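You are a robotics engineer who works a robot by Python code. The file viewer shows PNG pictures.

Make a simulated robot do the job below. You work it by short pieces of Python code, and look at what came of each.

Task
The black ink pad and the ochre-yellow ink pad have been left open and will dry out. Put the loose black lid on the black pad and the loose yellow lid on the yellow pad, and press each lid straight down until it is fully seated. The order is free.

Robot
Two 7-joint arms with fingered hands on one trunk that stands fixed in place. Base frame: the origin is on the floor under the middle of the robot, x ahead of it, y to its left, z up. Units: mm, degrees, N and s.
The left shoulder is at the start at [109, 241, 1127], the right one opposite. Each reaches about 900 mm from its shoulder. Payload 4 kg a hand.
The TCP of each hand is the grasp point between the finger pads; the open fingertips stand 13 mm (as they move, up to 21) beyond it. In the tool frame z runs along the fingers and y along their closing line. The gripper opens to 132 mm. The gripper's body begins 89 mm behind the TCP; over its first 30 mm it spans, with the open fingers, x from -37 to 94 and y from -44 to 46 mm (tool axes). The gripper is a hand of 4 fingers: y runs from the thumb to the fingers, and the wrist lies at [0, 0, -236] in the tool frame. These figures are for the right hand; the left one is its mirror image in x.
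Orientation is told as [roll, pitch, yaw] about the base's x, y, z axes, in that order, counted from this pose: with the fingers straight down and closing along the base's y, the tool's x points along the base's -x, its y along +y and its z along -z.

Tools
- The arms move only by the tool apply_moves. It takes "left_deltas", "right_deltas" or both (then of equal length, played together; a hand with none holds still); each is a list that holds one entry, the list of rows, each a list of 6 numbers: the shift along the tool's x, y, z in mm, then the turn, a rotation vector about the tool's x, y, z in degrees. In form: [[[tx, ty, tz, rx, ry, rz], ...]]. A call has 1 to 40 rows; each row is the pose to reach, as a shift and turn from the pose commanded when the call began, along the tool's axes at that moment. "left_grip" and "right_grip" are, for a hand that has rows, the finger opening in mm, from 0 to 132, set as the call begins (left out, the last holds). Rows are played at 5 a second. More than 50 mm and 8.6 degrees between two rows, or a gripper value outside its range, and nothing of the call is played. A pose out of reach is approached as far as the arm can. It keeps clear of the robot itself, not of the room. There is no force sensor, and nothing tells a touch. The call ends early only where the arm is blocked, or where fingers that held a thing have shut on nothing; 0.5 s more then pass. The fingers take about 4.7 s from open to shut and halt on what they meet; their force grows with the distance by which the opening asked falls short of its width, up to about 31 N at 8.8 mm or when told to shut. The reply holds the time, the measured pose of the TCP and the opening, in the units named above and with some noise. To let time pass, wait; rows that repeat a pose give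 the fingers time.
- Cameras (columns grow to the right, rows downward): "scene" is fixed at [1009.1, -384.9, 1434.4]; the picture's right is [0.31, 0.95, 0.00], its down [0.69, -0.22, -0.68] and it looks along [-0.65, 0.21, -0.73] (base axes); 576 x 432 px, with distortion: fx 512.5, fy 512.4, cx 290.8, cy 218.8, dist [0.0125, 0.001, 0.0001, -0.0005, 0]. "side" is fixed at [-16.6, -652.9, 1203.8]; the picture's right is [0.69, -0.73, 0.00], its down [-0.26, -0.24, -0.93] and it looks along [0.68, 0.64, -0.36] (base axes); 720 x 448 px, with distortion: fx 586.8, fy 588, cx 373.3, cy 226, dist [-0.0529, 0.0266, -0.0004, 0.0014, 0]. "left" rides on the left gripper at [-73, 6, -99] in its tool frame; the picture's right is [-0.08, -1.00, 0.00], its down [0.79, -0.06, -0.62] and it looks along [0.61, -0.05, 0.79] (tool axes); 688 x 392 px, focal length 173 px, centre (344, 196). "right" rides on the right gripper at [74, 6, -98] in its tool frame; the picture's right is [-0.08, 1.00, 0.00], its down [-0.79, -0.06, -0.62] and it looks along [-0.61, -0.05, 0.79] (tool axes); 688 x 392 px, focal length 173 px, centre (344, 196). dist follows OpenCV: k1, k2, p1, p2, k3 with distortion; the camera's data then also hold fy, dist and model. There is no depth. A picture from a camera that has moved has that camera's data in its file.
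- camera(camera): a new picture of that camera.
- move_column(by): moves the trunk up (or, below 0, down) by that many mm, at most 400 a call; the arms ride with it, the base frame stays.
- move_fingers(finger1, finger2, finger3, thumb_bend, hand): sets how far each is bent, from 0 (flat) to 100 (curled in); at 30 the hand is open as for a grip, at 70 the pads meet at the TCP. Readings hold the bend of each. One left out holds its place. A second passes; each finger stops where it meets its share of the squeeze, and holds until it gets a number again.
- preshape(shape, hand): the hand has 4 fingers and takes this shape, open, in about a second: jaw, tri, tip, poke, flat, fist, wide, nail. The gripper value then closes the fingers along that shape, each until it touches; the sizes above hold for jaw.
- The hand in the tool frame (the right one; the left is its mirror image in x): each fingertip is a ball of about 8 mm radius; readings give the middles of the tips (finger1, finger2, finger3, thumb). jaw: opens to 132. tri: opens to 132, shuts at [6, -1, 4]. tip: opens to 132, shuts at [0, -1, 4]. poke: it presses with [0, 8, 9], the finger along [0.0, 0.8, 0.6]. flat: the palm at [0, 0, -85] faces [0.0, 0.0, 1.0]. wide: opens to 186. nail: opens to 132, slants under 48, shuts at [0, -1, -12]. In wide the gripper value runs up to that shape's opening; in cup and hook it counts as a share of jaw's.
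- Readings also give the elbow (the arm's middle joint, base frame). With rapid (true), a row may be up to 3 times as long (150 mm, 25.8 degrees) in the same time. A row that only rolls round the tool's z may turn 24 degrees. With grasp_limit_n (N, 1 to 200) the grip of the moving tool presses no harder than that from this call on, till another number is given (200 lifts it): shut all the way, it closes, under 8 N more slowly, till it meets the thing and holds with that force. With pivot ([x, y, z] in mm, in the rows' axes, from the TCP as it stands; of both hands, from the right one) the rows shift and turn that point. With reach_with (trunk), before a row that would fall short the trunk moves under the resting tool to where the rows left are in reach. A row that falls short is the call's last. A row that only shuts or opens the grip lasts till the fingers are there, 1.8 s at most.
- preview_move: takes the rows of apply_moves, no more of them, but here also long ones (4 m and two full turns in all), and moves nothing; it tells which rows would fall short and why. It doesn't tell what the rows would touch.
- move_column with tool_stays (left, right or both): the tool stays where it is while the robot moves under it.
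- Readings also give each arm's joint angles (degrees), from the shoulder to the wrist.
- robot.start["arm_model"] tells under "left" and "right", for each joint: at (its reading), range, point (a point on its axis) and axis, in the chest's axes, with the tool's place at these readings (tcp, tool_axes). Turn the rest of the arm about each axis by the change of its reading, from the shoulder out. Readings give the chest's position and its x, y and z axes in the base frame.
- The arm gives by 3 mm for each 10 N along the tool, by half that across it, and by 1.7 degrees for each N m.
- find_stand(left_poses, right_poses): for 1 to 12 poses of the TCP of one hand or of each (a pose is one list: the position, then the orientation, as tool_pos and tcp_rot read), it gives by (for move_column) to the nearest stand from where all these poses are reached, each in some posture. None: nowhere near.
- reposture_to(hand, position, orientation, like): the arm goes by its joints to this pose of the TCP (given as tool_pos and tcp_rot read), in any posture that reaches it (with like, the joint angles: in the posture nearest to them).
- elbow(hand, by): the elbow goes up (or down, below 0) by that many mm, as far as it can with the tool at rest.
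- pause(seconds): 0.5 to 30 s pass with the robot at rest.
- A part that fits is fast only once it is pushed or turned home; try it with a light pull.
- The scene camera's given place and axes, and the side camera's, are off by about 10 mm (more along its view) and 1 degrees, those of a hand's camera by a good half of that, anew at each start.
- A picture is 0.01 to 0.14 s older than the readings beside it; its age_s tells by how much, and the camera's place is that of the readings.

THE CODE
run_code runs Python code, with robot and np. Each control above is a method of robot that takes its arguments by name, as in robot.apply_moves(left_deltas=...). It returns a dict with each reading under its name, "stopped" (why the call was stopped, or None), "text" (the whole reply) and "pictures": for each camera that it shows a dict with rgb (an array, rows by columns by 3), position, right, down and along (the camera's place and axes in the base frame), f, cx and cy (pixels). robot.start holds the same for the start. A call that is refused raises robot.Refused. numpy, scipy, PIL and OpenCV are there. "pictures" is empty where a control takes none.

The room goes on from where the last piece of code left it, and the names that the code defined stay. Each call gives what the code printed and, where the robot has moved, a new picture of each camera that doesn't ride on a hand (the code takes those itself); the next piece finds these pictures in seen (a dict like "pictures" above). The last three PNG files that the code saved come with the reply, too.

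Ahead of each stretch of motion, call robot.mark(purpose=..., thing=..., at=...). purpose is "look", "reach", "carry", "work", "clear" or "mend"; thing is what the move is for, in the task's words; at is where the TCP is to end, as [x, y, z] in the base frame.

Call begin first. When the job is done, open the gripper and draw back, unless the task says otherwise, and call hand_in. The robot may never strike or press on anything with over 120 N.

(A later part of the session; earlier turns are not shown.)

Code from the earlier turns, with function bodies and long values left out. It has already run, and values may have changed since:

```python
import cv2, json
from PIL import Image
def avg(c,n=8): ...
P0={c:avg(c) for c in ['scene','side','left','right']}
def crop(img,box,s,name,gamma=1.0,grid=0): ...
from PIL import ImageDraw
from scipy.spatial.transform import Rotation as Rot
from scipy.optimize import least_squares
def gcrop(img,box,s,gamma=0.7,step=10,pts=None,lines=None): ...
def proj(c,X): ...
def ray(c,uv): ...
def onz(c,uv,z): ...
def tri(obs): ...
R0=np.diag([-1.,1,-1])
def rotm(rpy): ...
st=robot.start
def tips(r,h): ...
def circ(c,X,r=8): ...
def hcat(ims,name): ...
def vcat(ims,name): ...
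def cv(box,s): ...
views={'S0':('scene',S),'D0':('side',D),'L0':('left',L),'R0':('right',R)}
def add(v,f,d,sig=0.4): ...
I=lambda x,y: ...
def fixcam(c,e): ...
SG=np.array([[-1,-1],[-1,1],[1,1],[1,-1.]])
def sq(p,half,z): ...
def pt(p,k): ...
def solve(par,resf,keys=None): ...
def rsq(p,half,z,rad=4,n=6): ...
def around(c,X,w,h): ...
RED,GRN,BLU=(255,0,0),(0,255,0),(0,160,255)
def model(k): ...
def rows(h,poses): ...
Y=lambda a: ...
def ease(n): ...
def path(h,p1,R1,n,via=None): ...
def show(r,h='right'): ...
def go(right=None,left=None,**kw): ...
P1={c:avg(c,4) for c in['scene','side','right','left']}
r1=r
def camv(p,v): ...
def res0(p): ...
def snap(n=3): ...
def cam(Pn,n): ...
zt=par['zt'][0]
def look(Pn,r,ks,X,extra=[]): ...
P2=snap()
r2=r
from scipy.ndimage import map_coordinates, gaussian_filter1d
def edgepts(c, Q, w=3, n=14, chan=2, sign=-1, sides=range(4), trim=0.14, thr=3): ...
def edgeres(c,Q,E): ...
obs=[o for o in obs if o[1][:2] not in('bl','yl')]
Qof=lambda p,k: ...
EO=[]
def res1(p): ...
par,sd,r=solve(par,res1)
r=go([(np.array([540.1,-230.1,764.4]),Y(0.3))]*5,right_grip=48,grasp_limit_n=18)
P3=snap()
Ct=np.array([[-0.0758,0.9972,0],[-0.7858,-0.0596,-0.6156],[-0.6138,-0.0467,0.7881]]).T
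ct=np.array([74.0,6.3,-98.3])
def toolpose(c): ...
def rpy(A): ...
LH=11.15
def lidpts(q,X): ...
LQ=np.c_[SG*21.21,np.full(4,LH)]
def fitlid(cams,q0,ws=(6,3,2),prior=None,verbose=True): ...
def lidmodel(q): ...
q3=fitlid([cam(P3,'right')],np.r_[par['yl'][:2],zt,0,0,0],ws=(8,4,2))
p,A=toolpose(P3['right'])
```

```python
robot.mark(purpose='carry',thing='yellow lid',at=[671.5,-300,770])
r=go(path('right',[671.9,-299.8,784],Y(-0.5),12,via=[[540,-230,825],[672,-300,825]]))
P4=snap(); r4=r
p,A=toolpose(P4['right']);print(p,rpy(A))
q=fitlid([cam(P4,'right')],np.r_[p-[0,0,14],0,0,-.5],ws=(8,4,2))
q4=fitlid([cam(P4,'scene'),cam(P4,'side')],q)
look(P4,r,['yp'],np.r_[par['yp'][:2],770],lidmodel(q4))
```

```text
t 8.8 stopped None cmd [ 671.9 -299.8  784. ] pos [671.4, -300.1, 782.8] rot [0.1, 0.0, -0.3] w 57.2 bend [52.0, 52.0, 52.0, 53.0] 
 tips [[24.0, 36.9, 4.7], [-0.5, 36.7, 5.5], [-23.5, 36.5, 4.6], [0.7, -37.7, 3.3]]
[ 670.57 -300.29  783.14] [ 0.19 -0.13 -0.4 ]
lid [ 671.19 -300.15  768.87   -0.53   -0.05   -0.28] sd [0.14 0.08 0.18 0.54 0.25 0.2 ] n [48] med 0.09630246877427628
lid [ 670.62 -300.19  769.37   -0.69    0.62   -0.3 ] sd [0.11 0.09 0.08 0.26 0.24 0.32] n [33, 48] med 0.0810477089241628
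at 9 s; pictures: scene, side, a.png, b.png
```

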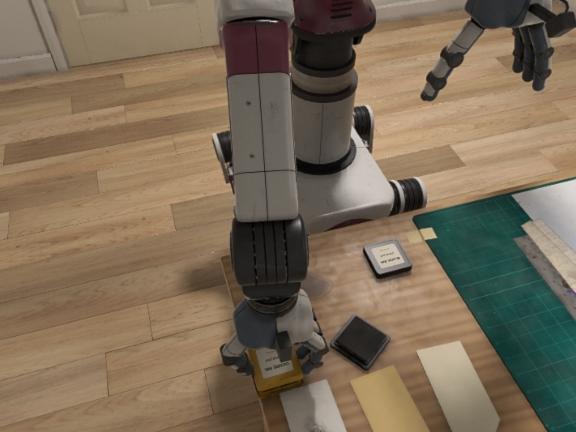

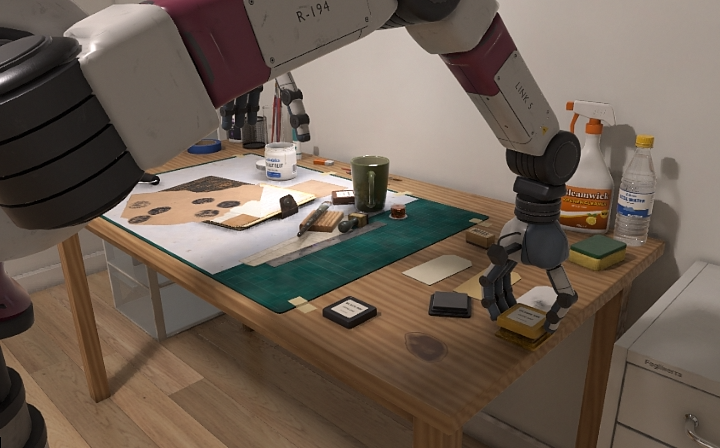

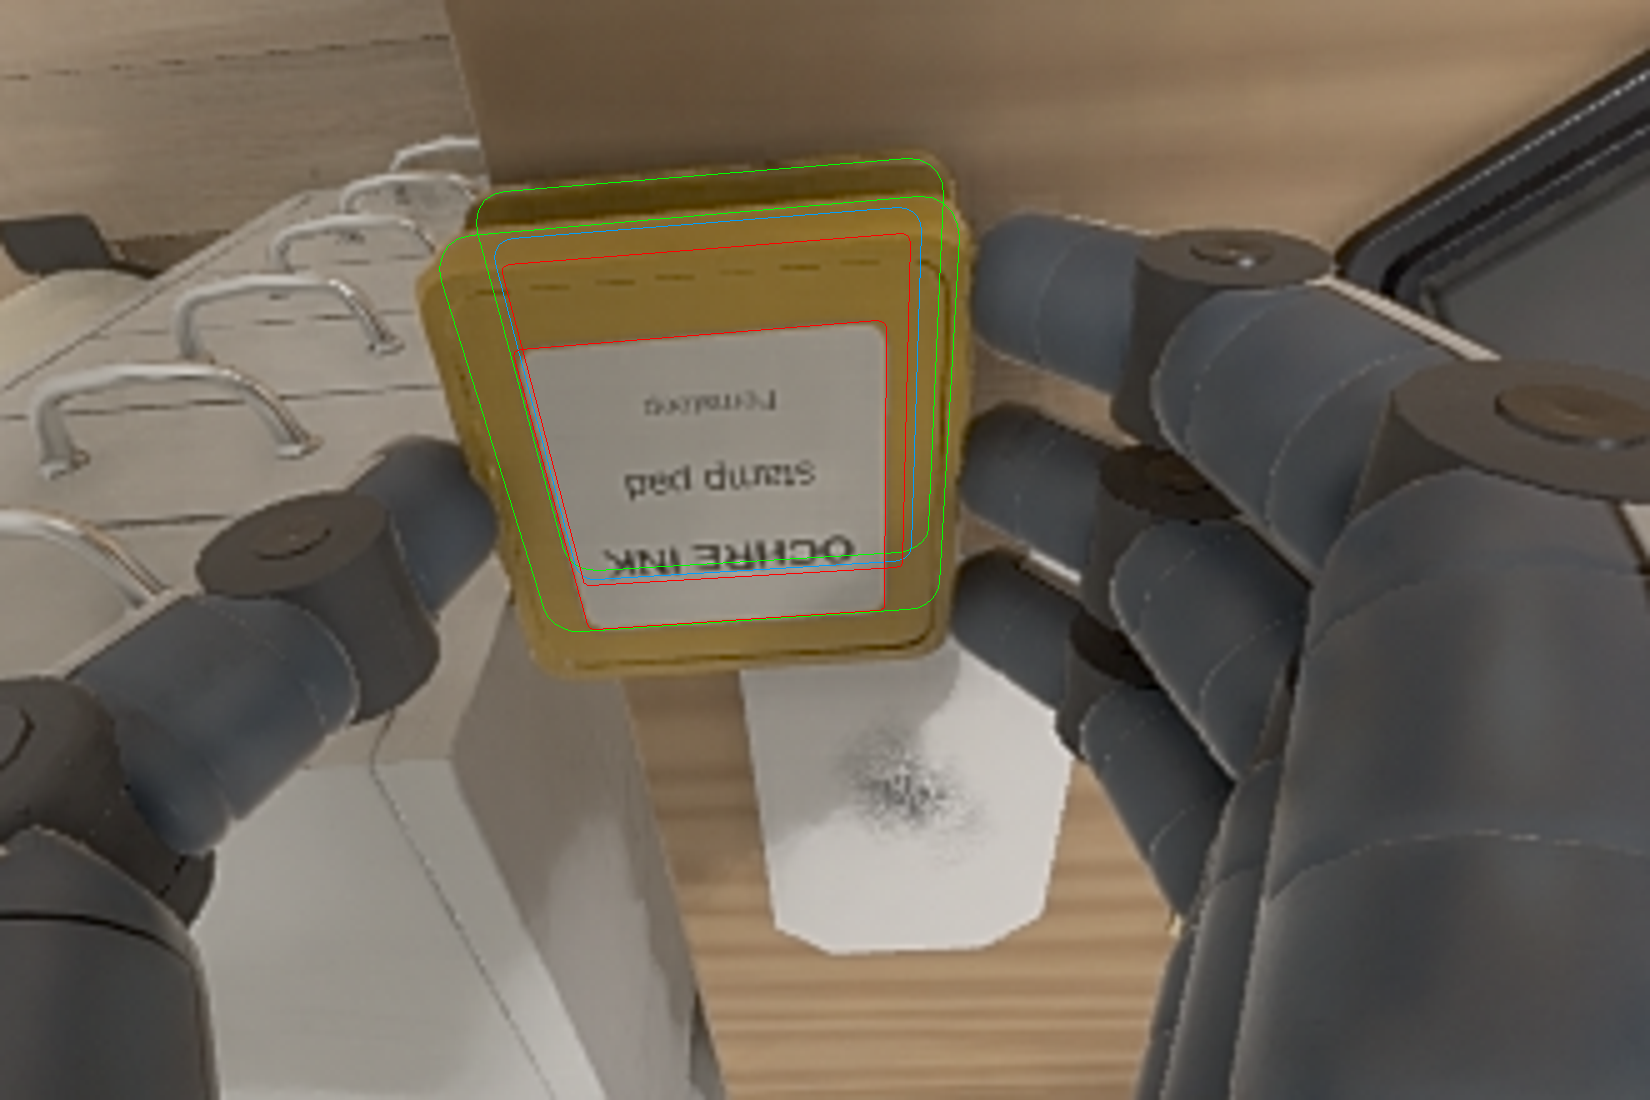

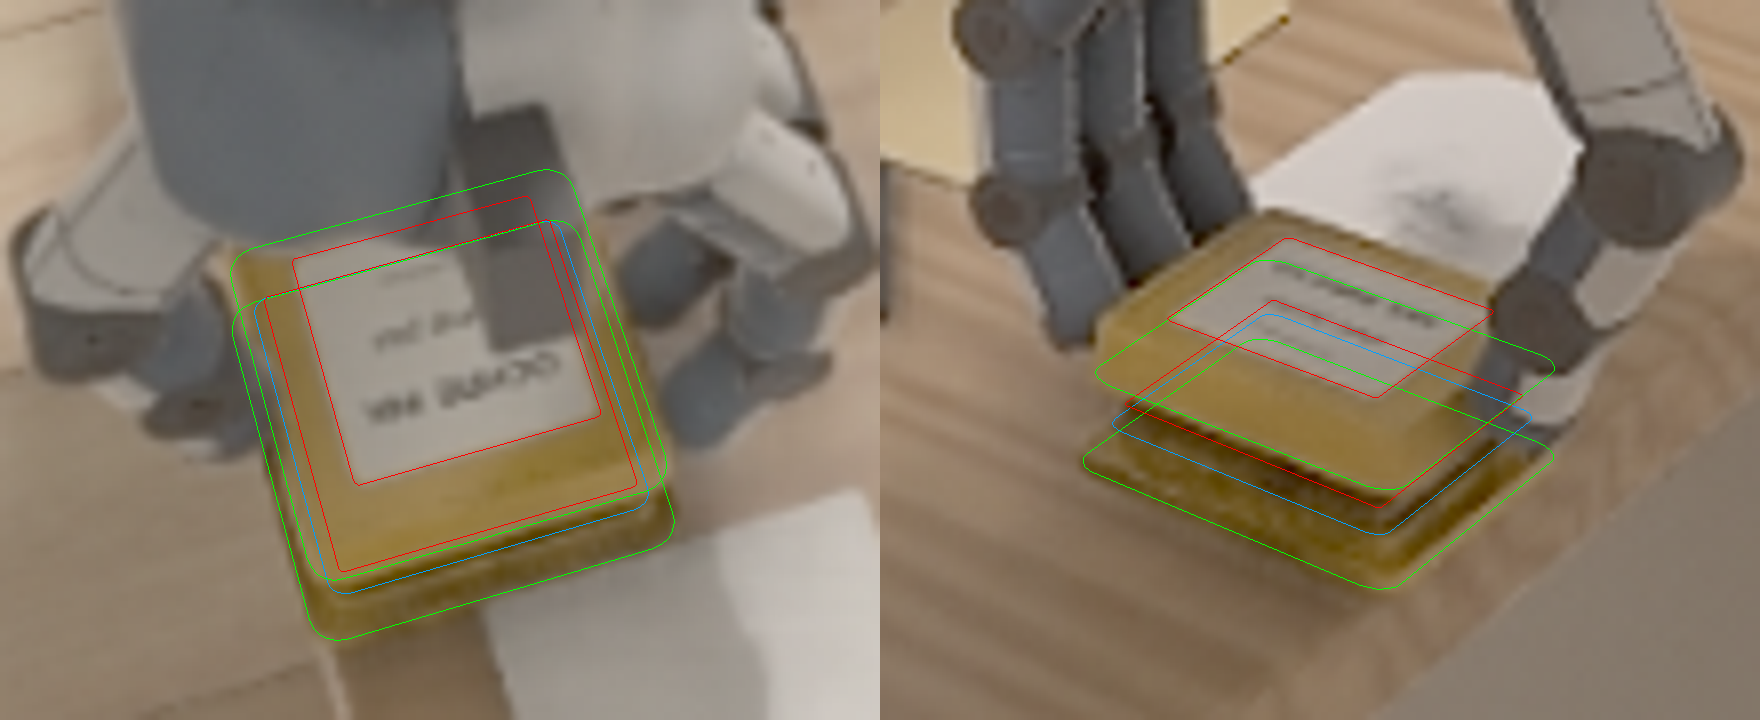

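```python
robot.mark(purpose='carry',thing='yellow lid',at=[671.5,-300,766])
r=go(path('right',[672.5,-299.8,767],Y(-0.6),8,via=[[672.5,-299.8,781],[672.5,-299.8,774]]))
P5=snap(); r5=r
def meas(Pn,k,yaw,dz=14):
    p,A=toolpose(Pn['right']);print('tool',p,rpy(A))
    q=fitlid([cam(Pn,'right')],np.r_[p-[0,0,dz],0,0,yaw],ws=(8,4,2)); print(' in hand',q[:3]-p)
    return fitlid([cam(Pn,'scene'),cam(Pn,'side')],q)
q5=meas(P5,'yp',-.5)
look(P5,r,[],np.r_[par['yp'][:2],770],lidmodel(q5)+model('yp')[:1])
```

```text
t 10.6 stopped None cmd [ 672.5 -299.8  767. ] pos [671.8, -299.9, 769.5] rot [0.2, -0.1, -0.5] w 57.2 bend [52.0, 52.0, 52.0, 53.0] 
 tips [[24.0, 36.9, 4.7], [-0.5, 36.7, 5.5], [-23.5, 36.5, 4.6], [0.7, -37.7, 3.3]]
tool [ 672.62 -299.51  768.41] [ 0.15 -0.17 -0.67]
lid [ 672.98 -299.47  755.15   -0.31    0.29   -0.48] sd [0.13 0.08 0.17 0.51 0.24 0.19] n [48] med 0.029267700924132
 in hand [  0.36   0.04 -13.26]
lid [ 671.88 -299.88  756.3    -0.78    0.44   -0.66] sd [0.11 0.09 0.08 0.27 0.24 0.32] n [32, 48] med 0.07835531991084
at 11 s; pictures: scene, side, a.png, b.png
```

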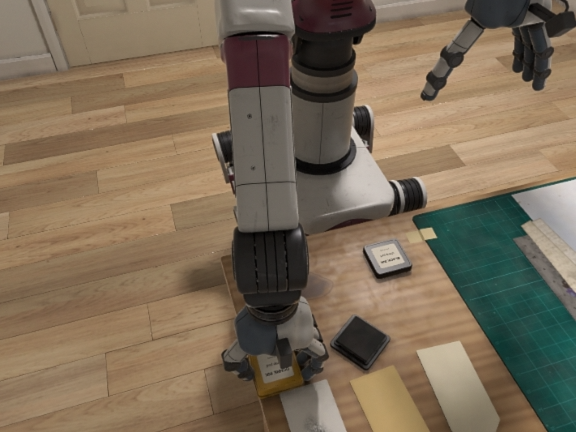

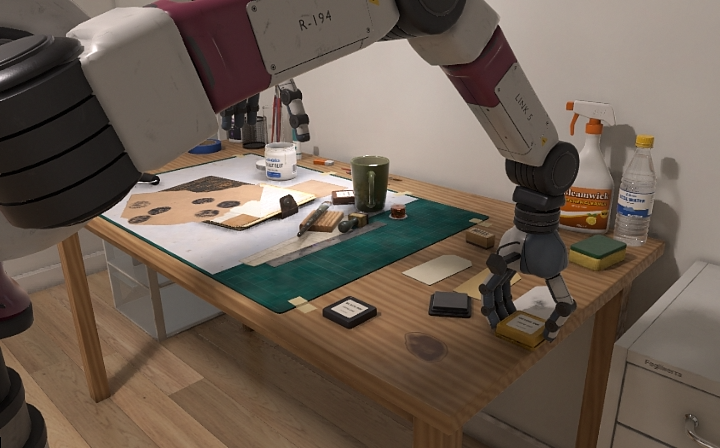

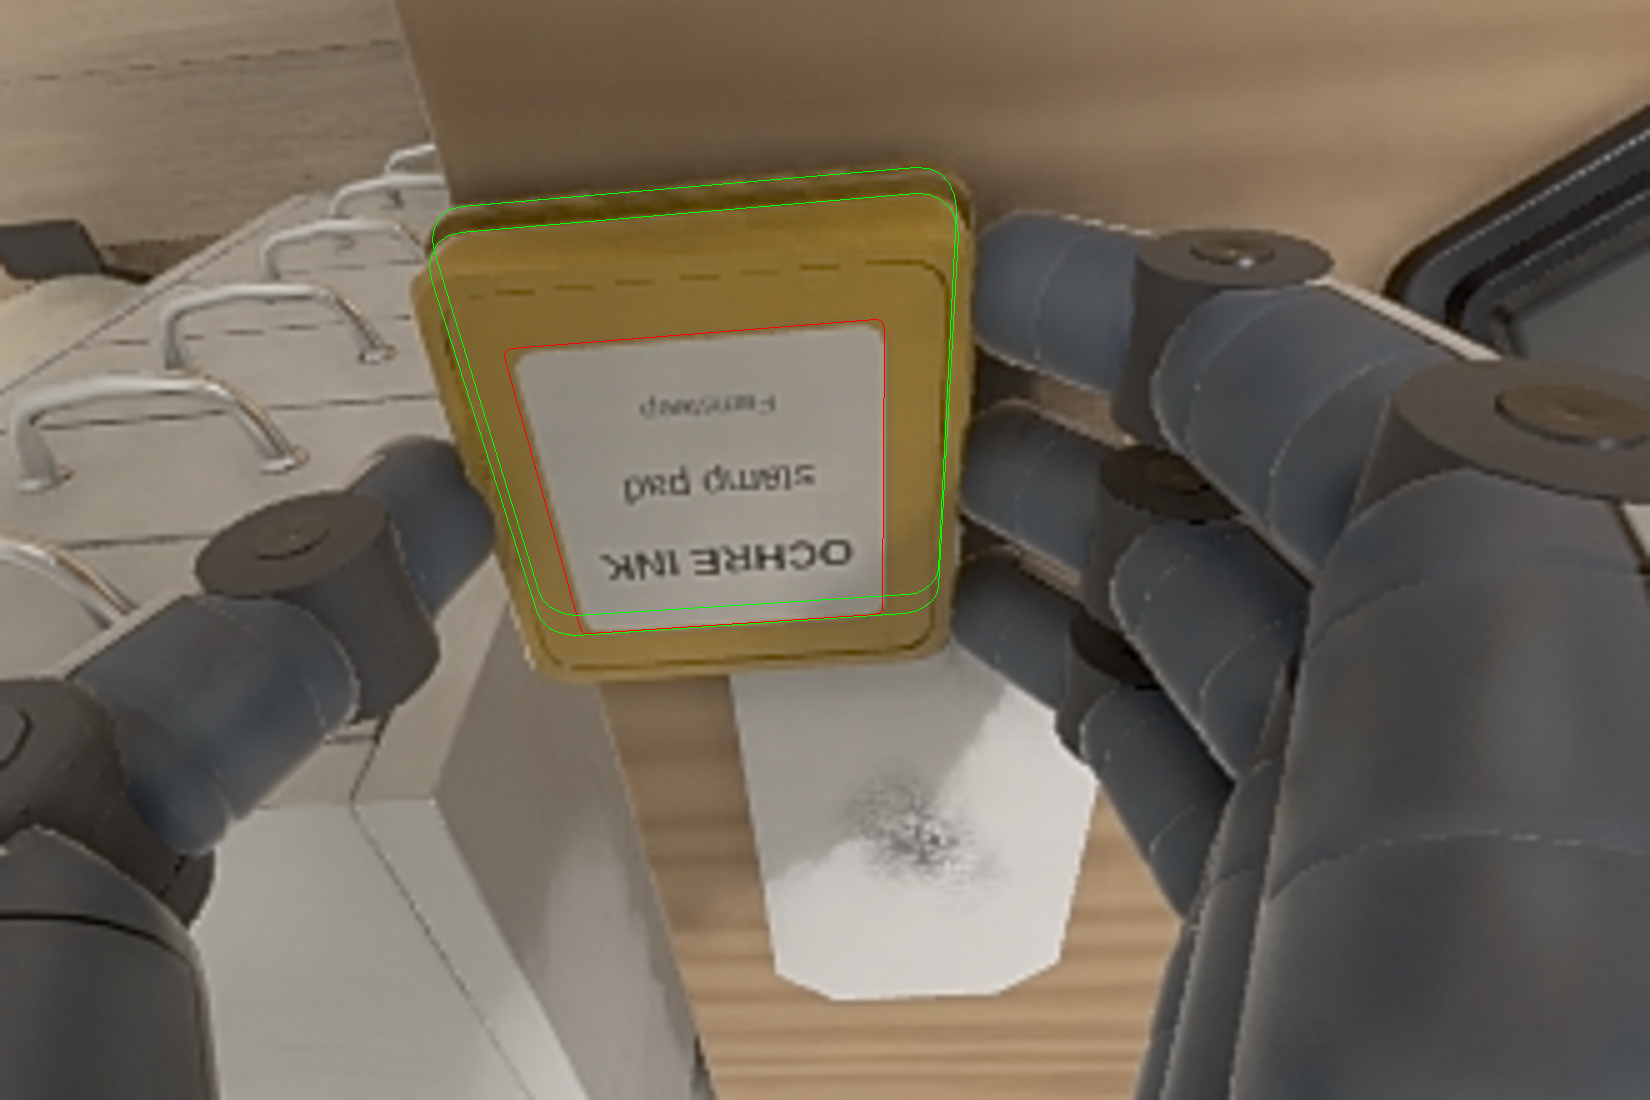

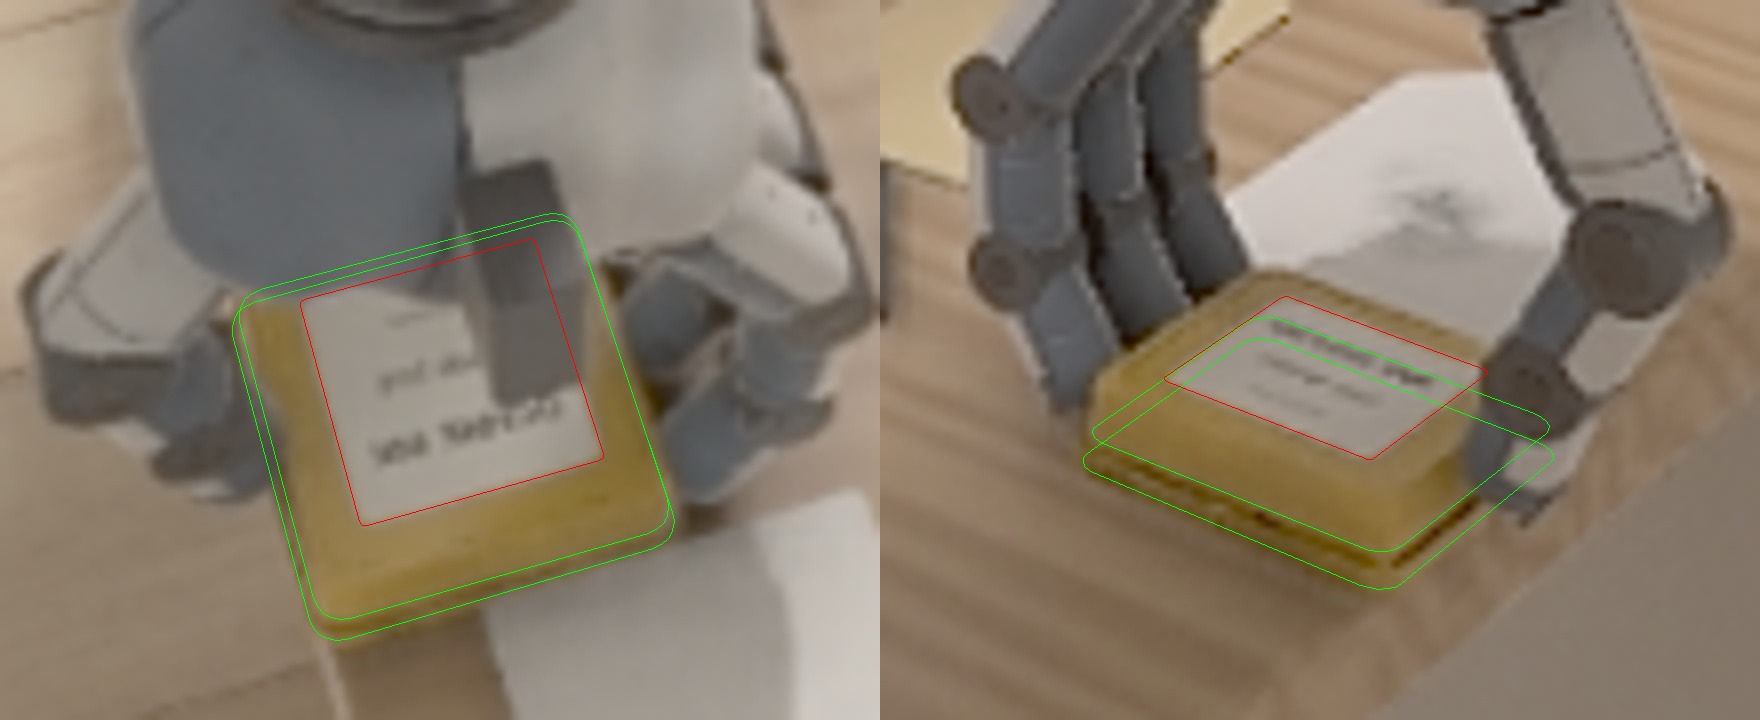

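```python
robot.mark(purpose='work',thing='yellow lid',at=[671.8,-300,765])
r=go(path('right',[672.4,-299.8,759],Y(-0.6),7),right_grip=44,grasp_limit_n=30)
P6=snap(); r6=r
q6=meas(P6,'yp',-.5,13)
look(P6,r,[],np.r_[par['yp'][:2],770],lidmodel(q6)[1:])
```

```text
t 12.1 stopped None cmd [ 672.4 -299.8  759. ] pos [673.3, -299.2, 767.5] rot [0.3, -0.4, -0.6] w 57.0 bend [53.0, 53.0, 53.0, 53.0] 
 tips [[24.0, 36.9, 4.7], [-0.5, 36.7, 5.5], [-23.5, 36.5, 4.6], [-0.1, -36.7, 3.0]]
tool [ 671.86 -299.16  768.55] [ 0.3  -0.37 -0.75]
lid [ 672.15 -298.97  756.15   -1.16    0.34   -1.  ] sd [0.13 0.08 0.16 0.51 0.23 0.2 ] n [48] med 0.08989890139889706
 in hand [  0.29   0.19 -12.4 ]
lid [ 671.96 -299.55  755.26   -0.73    0.44   -0.6 ] sd [0.12 0.1  0.08 0.27 0.24 0.32] n [32, 48] med 0.09044432566566307
at 12 s; pictures: scene, side, a.png, b.png
```

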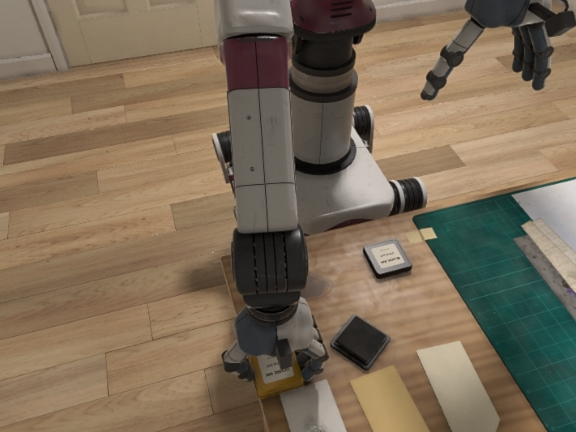

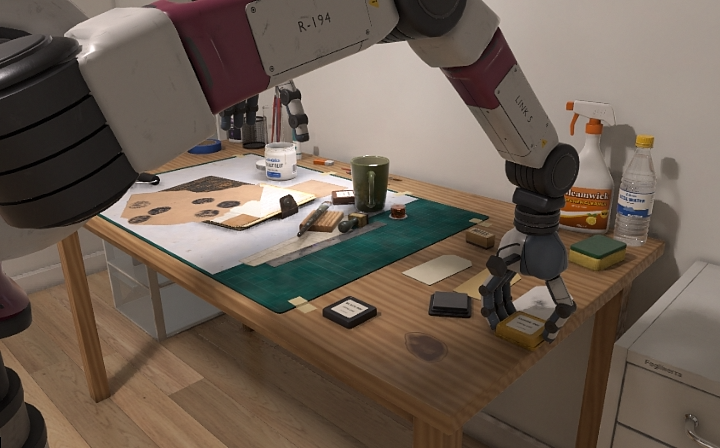

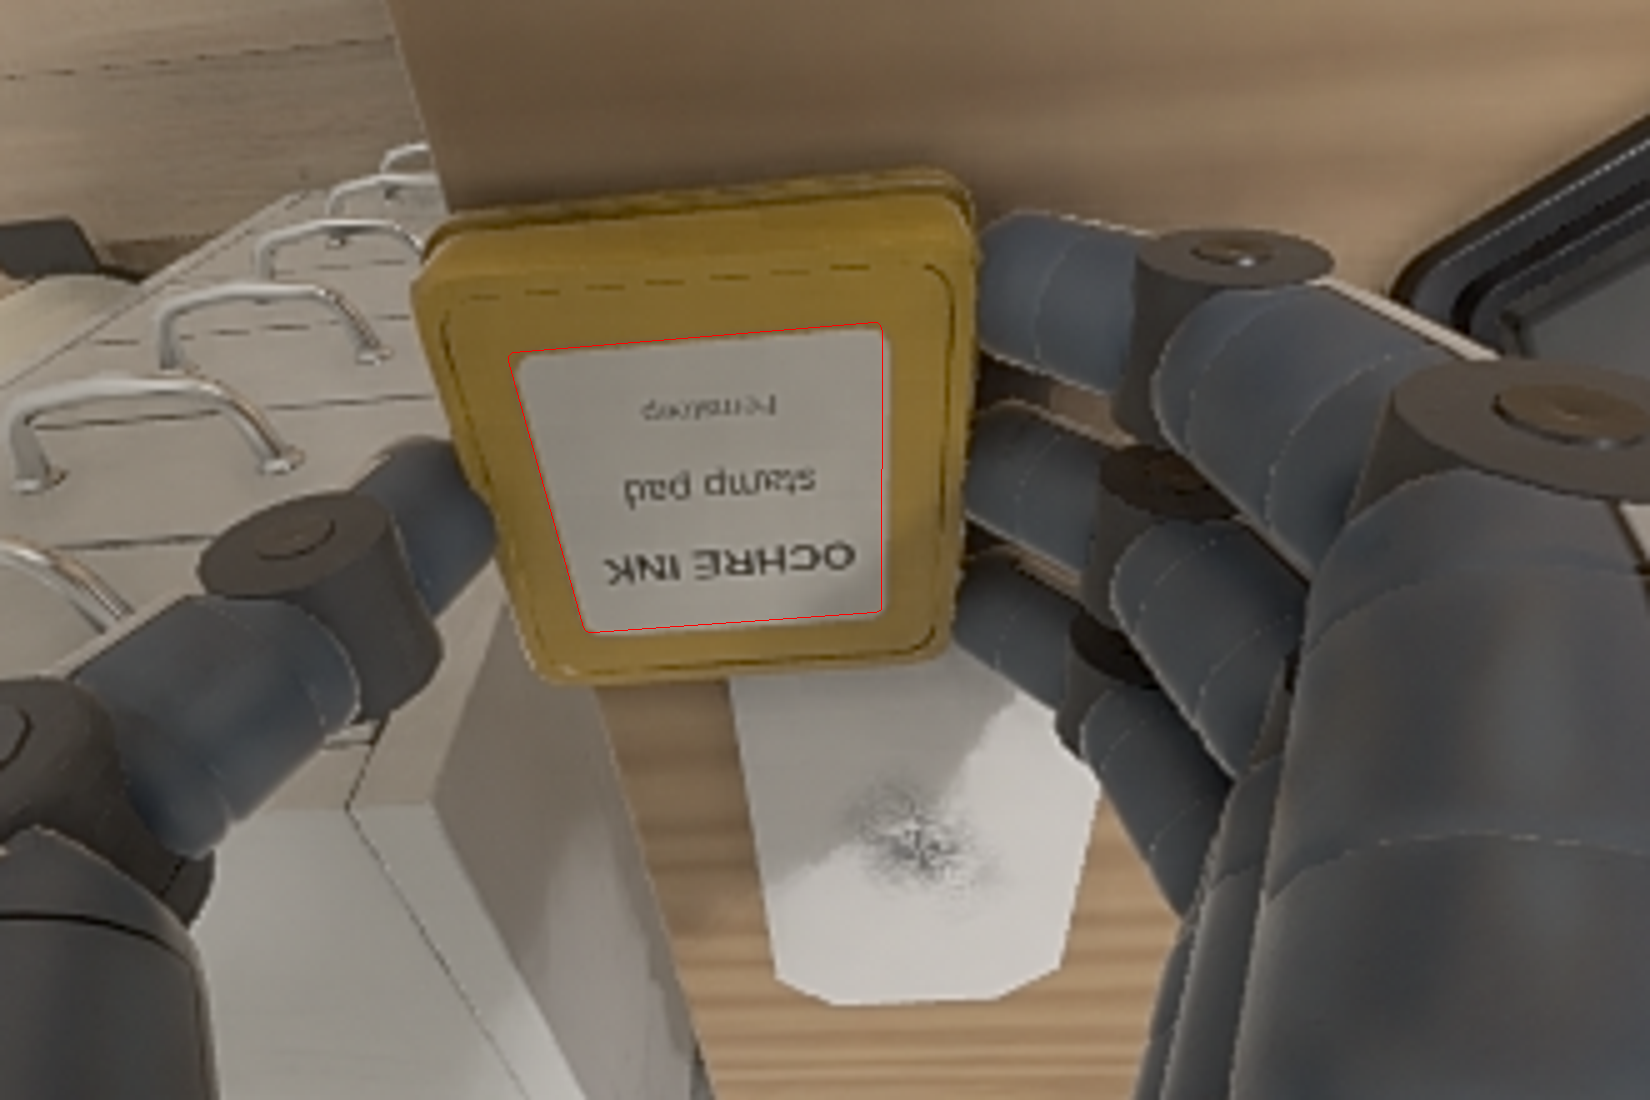

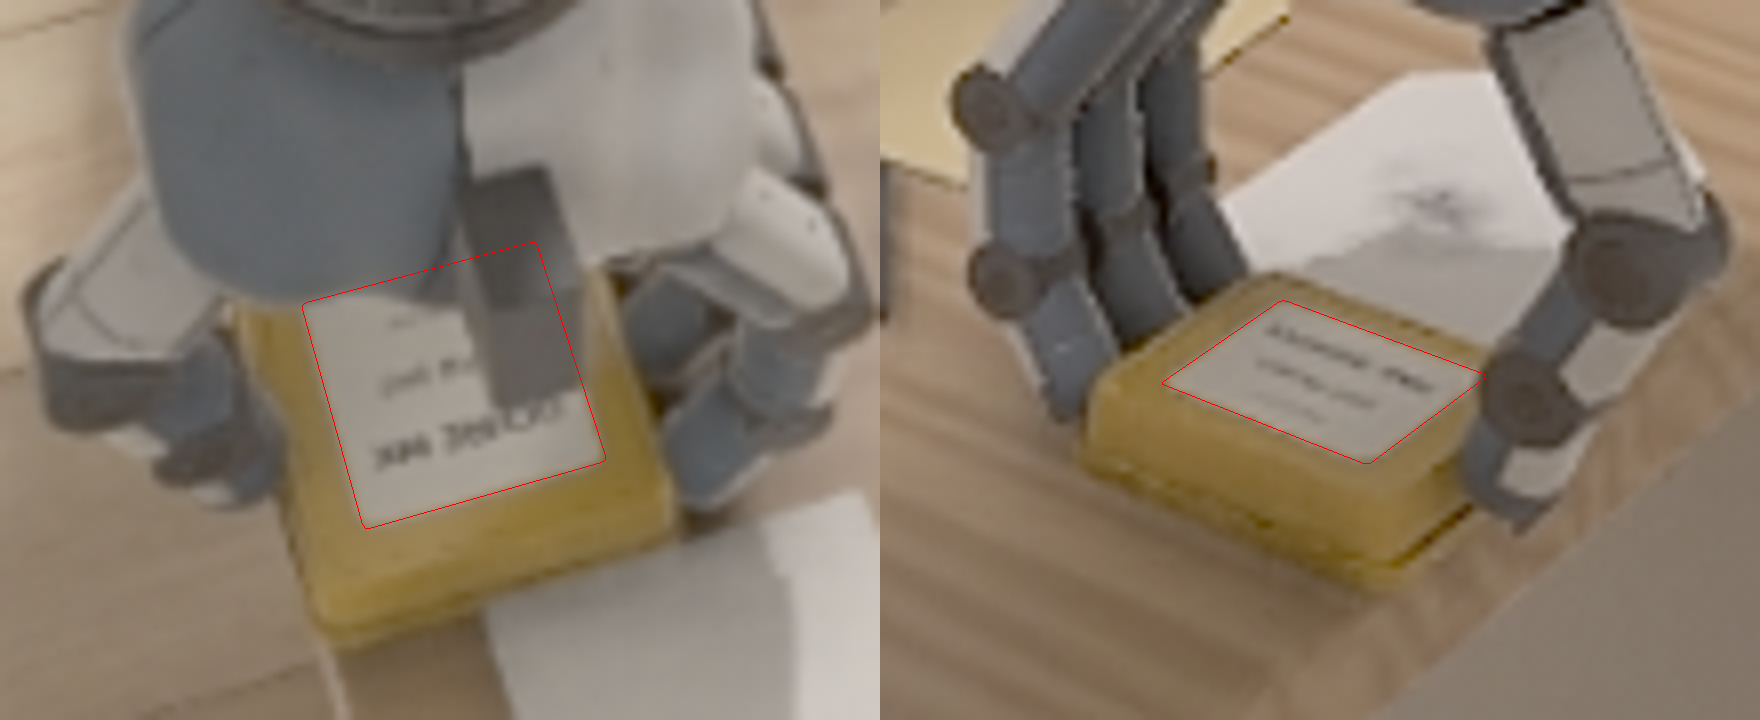

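```python
def wallview(c,p,side,half,z0=-5,z1=22,s=22,u=40,gamma=0.55):
    # rectify onto the vertical plane of one side: side angle 0:+x 90:+y 180:-x 270:-y
    a=np.radians(p[2]+side); n=np.array([np.cos(a),np.sin(a),0]); t=np.array([-np.sin(a),np.cos(a),0])
    U,Z=np.meshgrid(np.arange(-u,u,1/(s/2.2)),np.arange(z1,z0,-1/s))
    X=np.r_[p[:2],zt]+half*n+U[...,None]*t+Z[...,None]*[0,0,1]
    uv=proj(c,X.reshape(-1,3)).reshape(*U.shape,2).astype(np.float32)
    im=cv2.remap(c['rgbf'].astype(np.float32),uv[...,0],uv[...,1],cv2.INTER_CUBIC)
    im=Image.fromarray((255*(np.clip(im,0,255)/255)**gamma).astype(np.uint8)); d=ImageDraw.Draw(im)
    for z in range(z0+1,z1):
        y=(z1-z)*s; d.line([(0,y),(12,y)],fill=(0,255,255)); d.line([(im.width/2-4,y),(im.width/2+4,y)],fill=(0,255,255))
        if z%2==0:d.text((14,y-5),str(z),fill=(0,255,255));d.text((im.width/2+6,y-5),str(z),fill=(0,255,255))
    return im
yp,bp=par['yp'],par['bp']
vcat([hcat([wallview(camv(par,'R2'),yp,180,32.3),wallview(camv(par,'R2'),bp,180,32.3)],None),hcat([wallview(camv(par,'D0'),yp,180,32.3),wallview(camv(par,'D0'),bp,180,32.3)],None)],'a.png')
vcat([hcat([wallview(cam(Pn,'side'),np.r_[q[:2],q[5]],180,31.3),wallview(cam(Pn,'side'),np.r_[q[:2],q[5]],270,31.3)],None) for Pn,q in((P5,q5),(P6,q6))],'b.png')
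gcrop(P6['right']['rgbf'],(440,40,688,190),6,gamma=0.5).save('c.png')
```

```text
at 12 s; pictures: a.png, b.png, c.png
```

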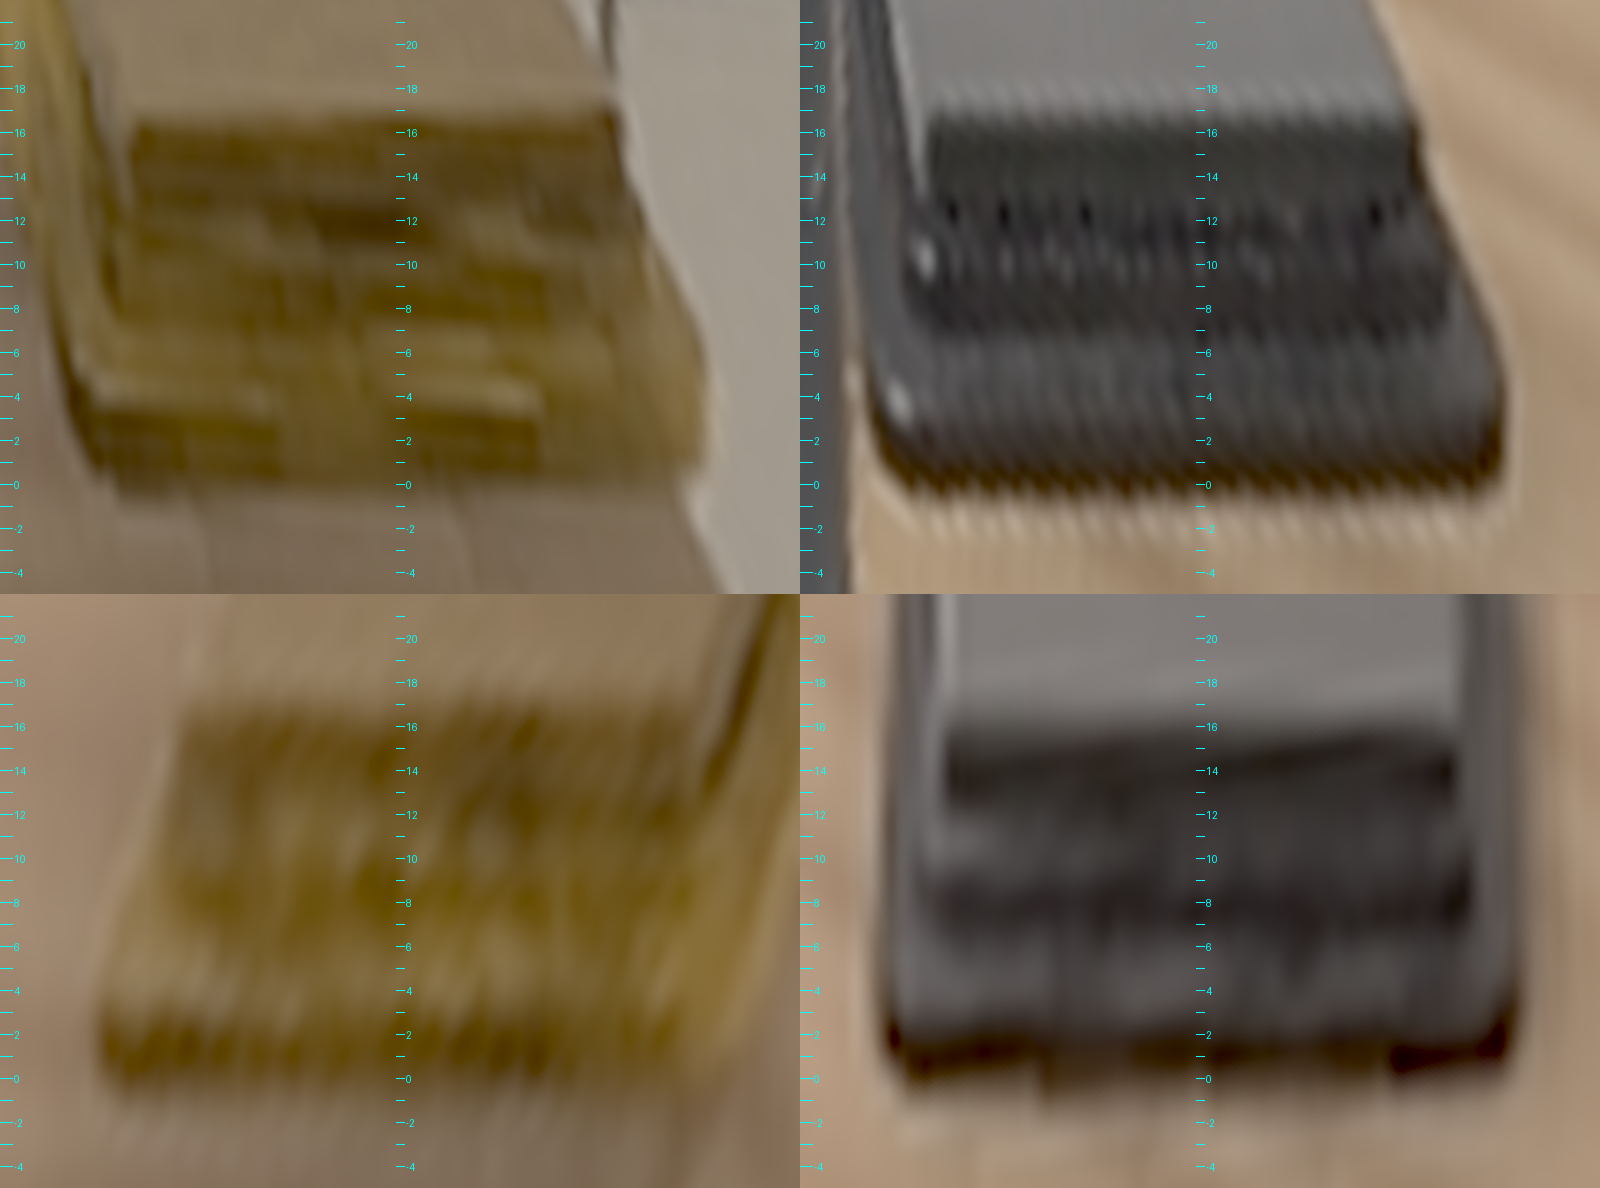

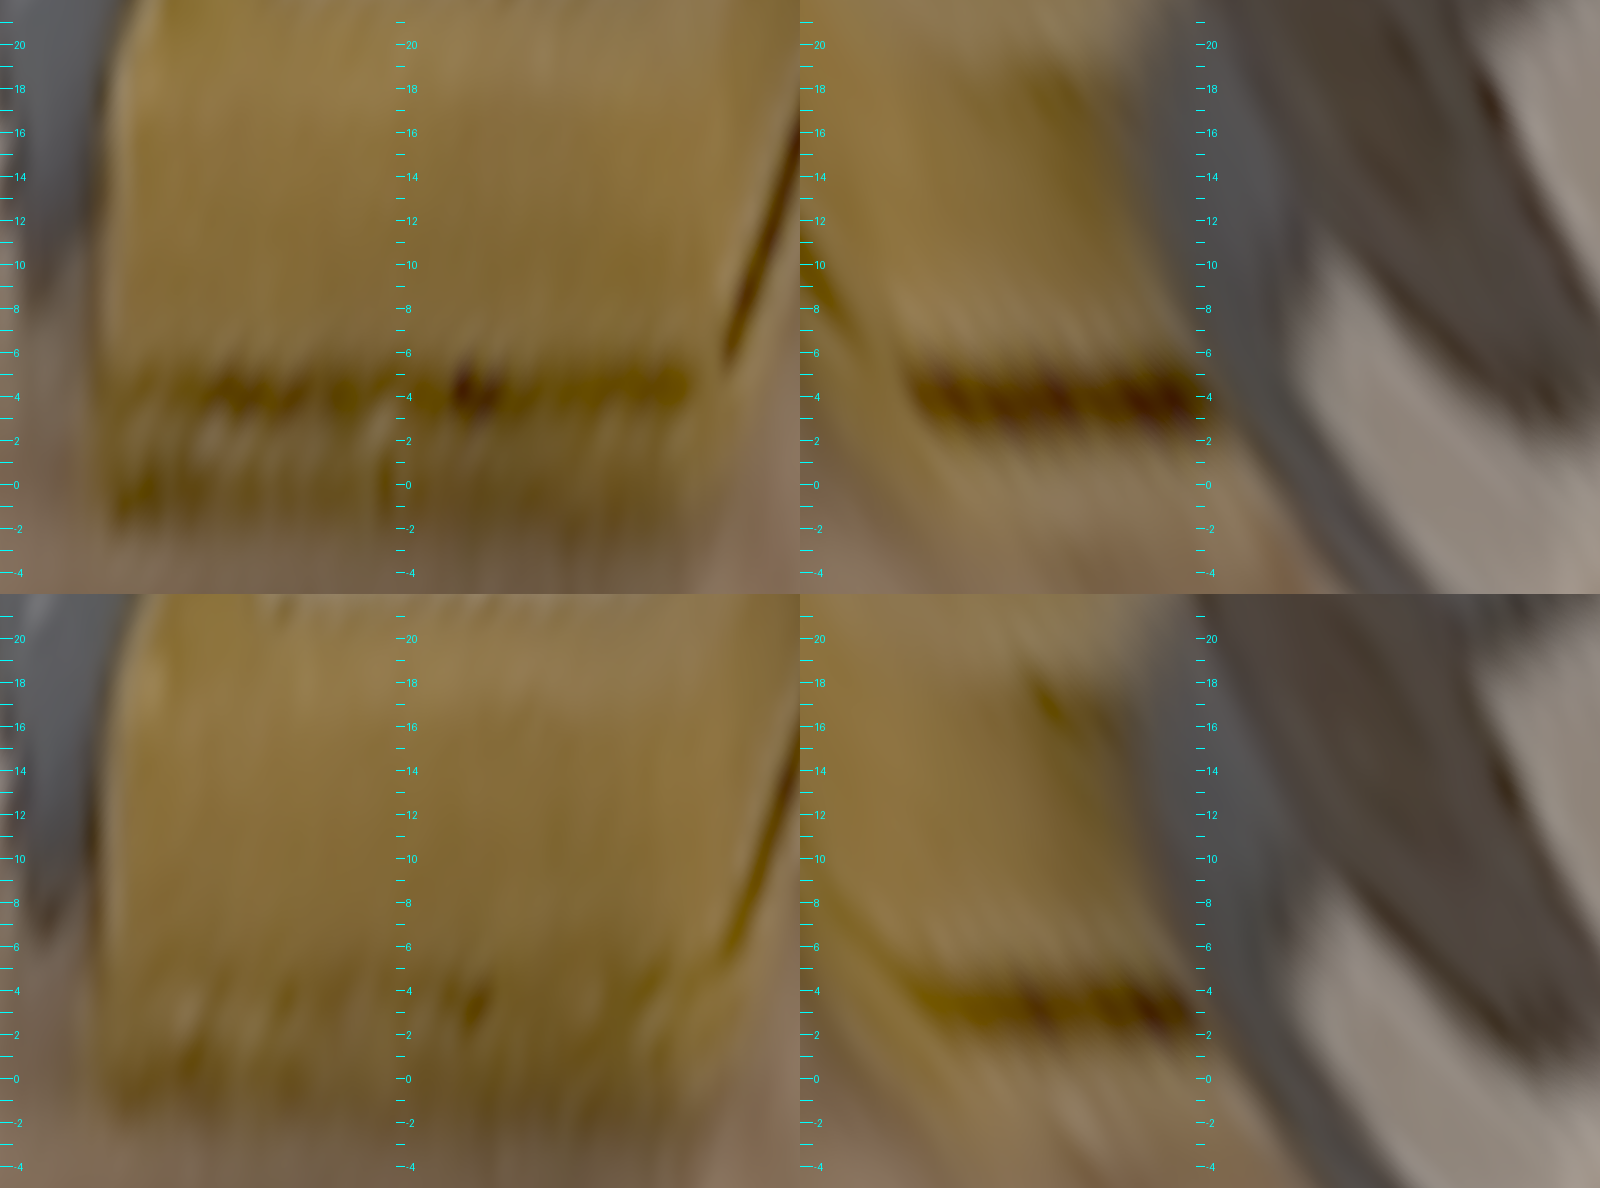

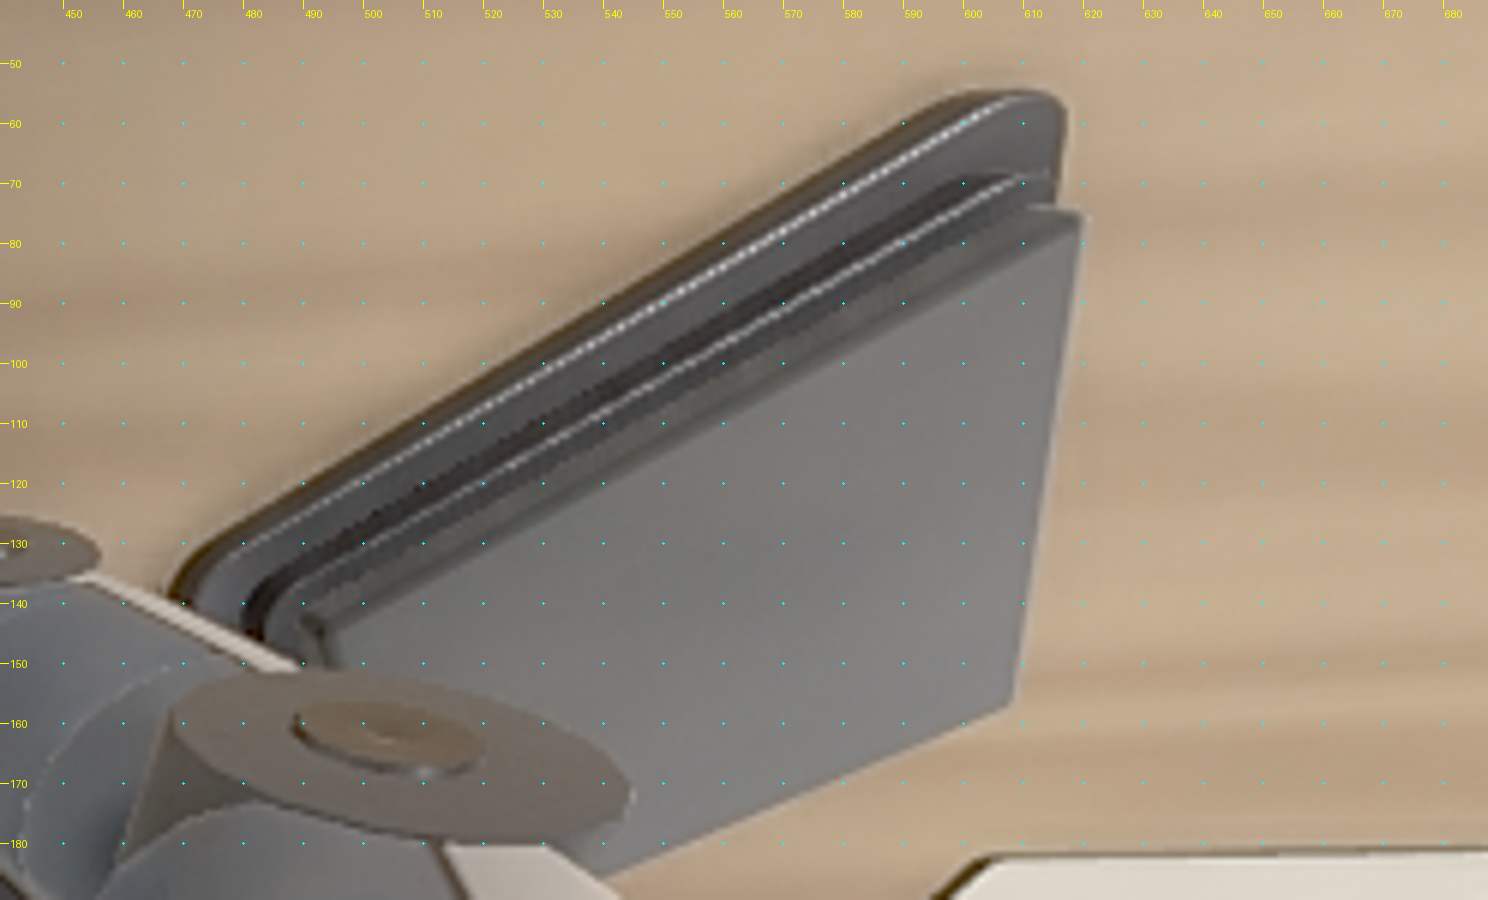

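```python
robot.mark(purpose='work',thing='yellow lid',at=[671.8,-300,765])
r=go(path('right',[672.2,-299.8,753],Y(-0.6),5))
P7=snap(); r7=r
q7=meas(P7,'yp',-.5,12)
look(P7,r,[],np.r_[par['yp'][:2],770],lidmodel(q7)[1:])
vcat([hcat([wallview(cam(Pn,'side'),np.r_[q[:2],q[5]],180,31.3),wallview(cam(Pn,'side'),np.r_[q[:2],q[5]],270,31.3)],None) for Pn,q in((P6,q6),(P7,q7))],'c.png')
```

```text
t 13.2 stopped None cmd [ 672.2 -299.8  753. ] pos [672.9, -299.4, 767.2] rot [0.2, -0.4, -0.5] w 56.6 bend [53.0, 53.0, 53.0, 53.0] 
 tips [[24.0, 36.9, 4.7], [-0.5, 36.7, 5.5], [-23.5, 36.5, 4.6], [-0.1, -36.7, 3.0]]
tool [ 672.9  -300.57  766.64] [ 0.25 -0.51 -0.62]
lid [ 673.33 -300.57  754.71   -0.46    0.13   -0.59] sd [0.13 0.08 0.16 0.5  0.23 0.19] n [48] med 0.0140843062873941
 in hand [  0.43  -0.   -11.93]
lid [ 672.1  -299.48  755.23   -0.76    0.33   -0.58] sd [0.12 0.09 0.08 0.27 0.24 0.32] n [32, 48] med 0.09358543222300009
at 13 s; pictures: scene, side, a.png, b.png, c.png
```

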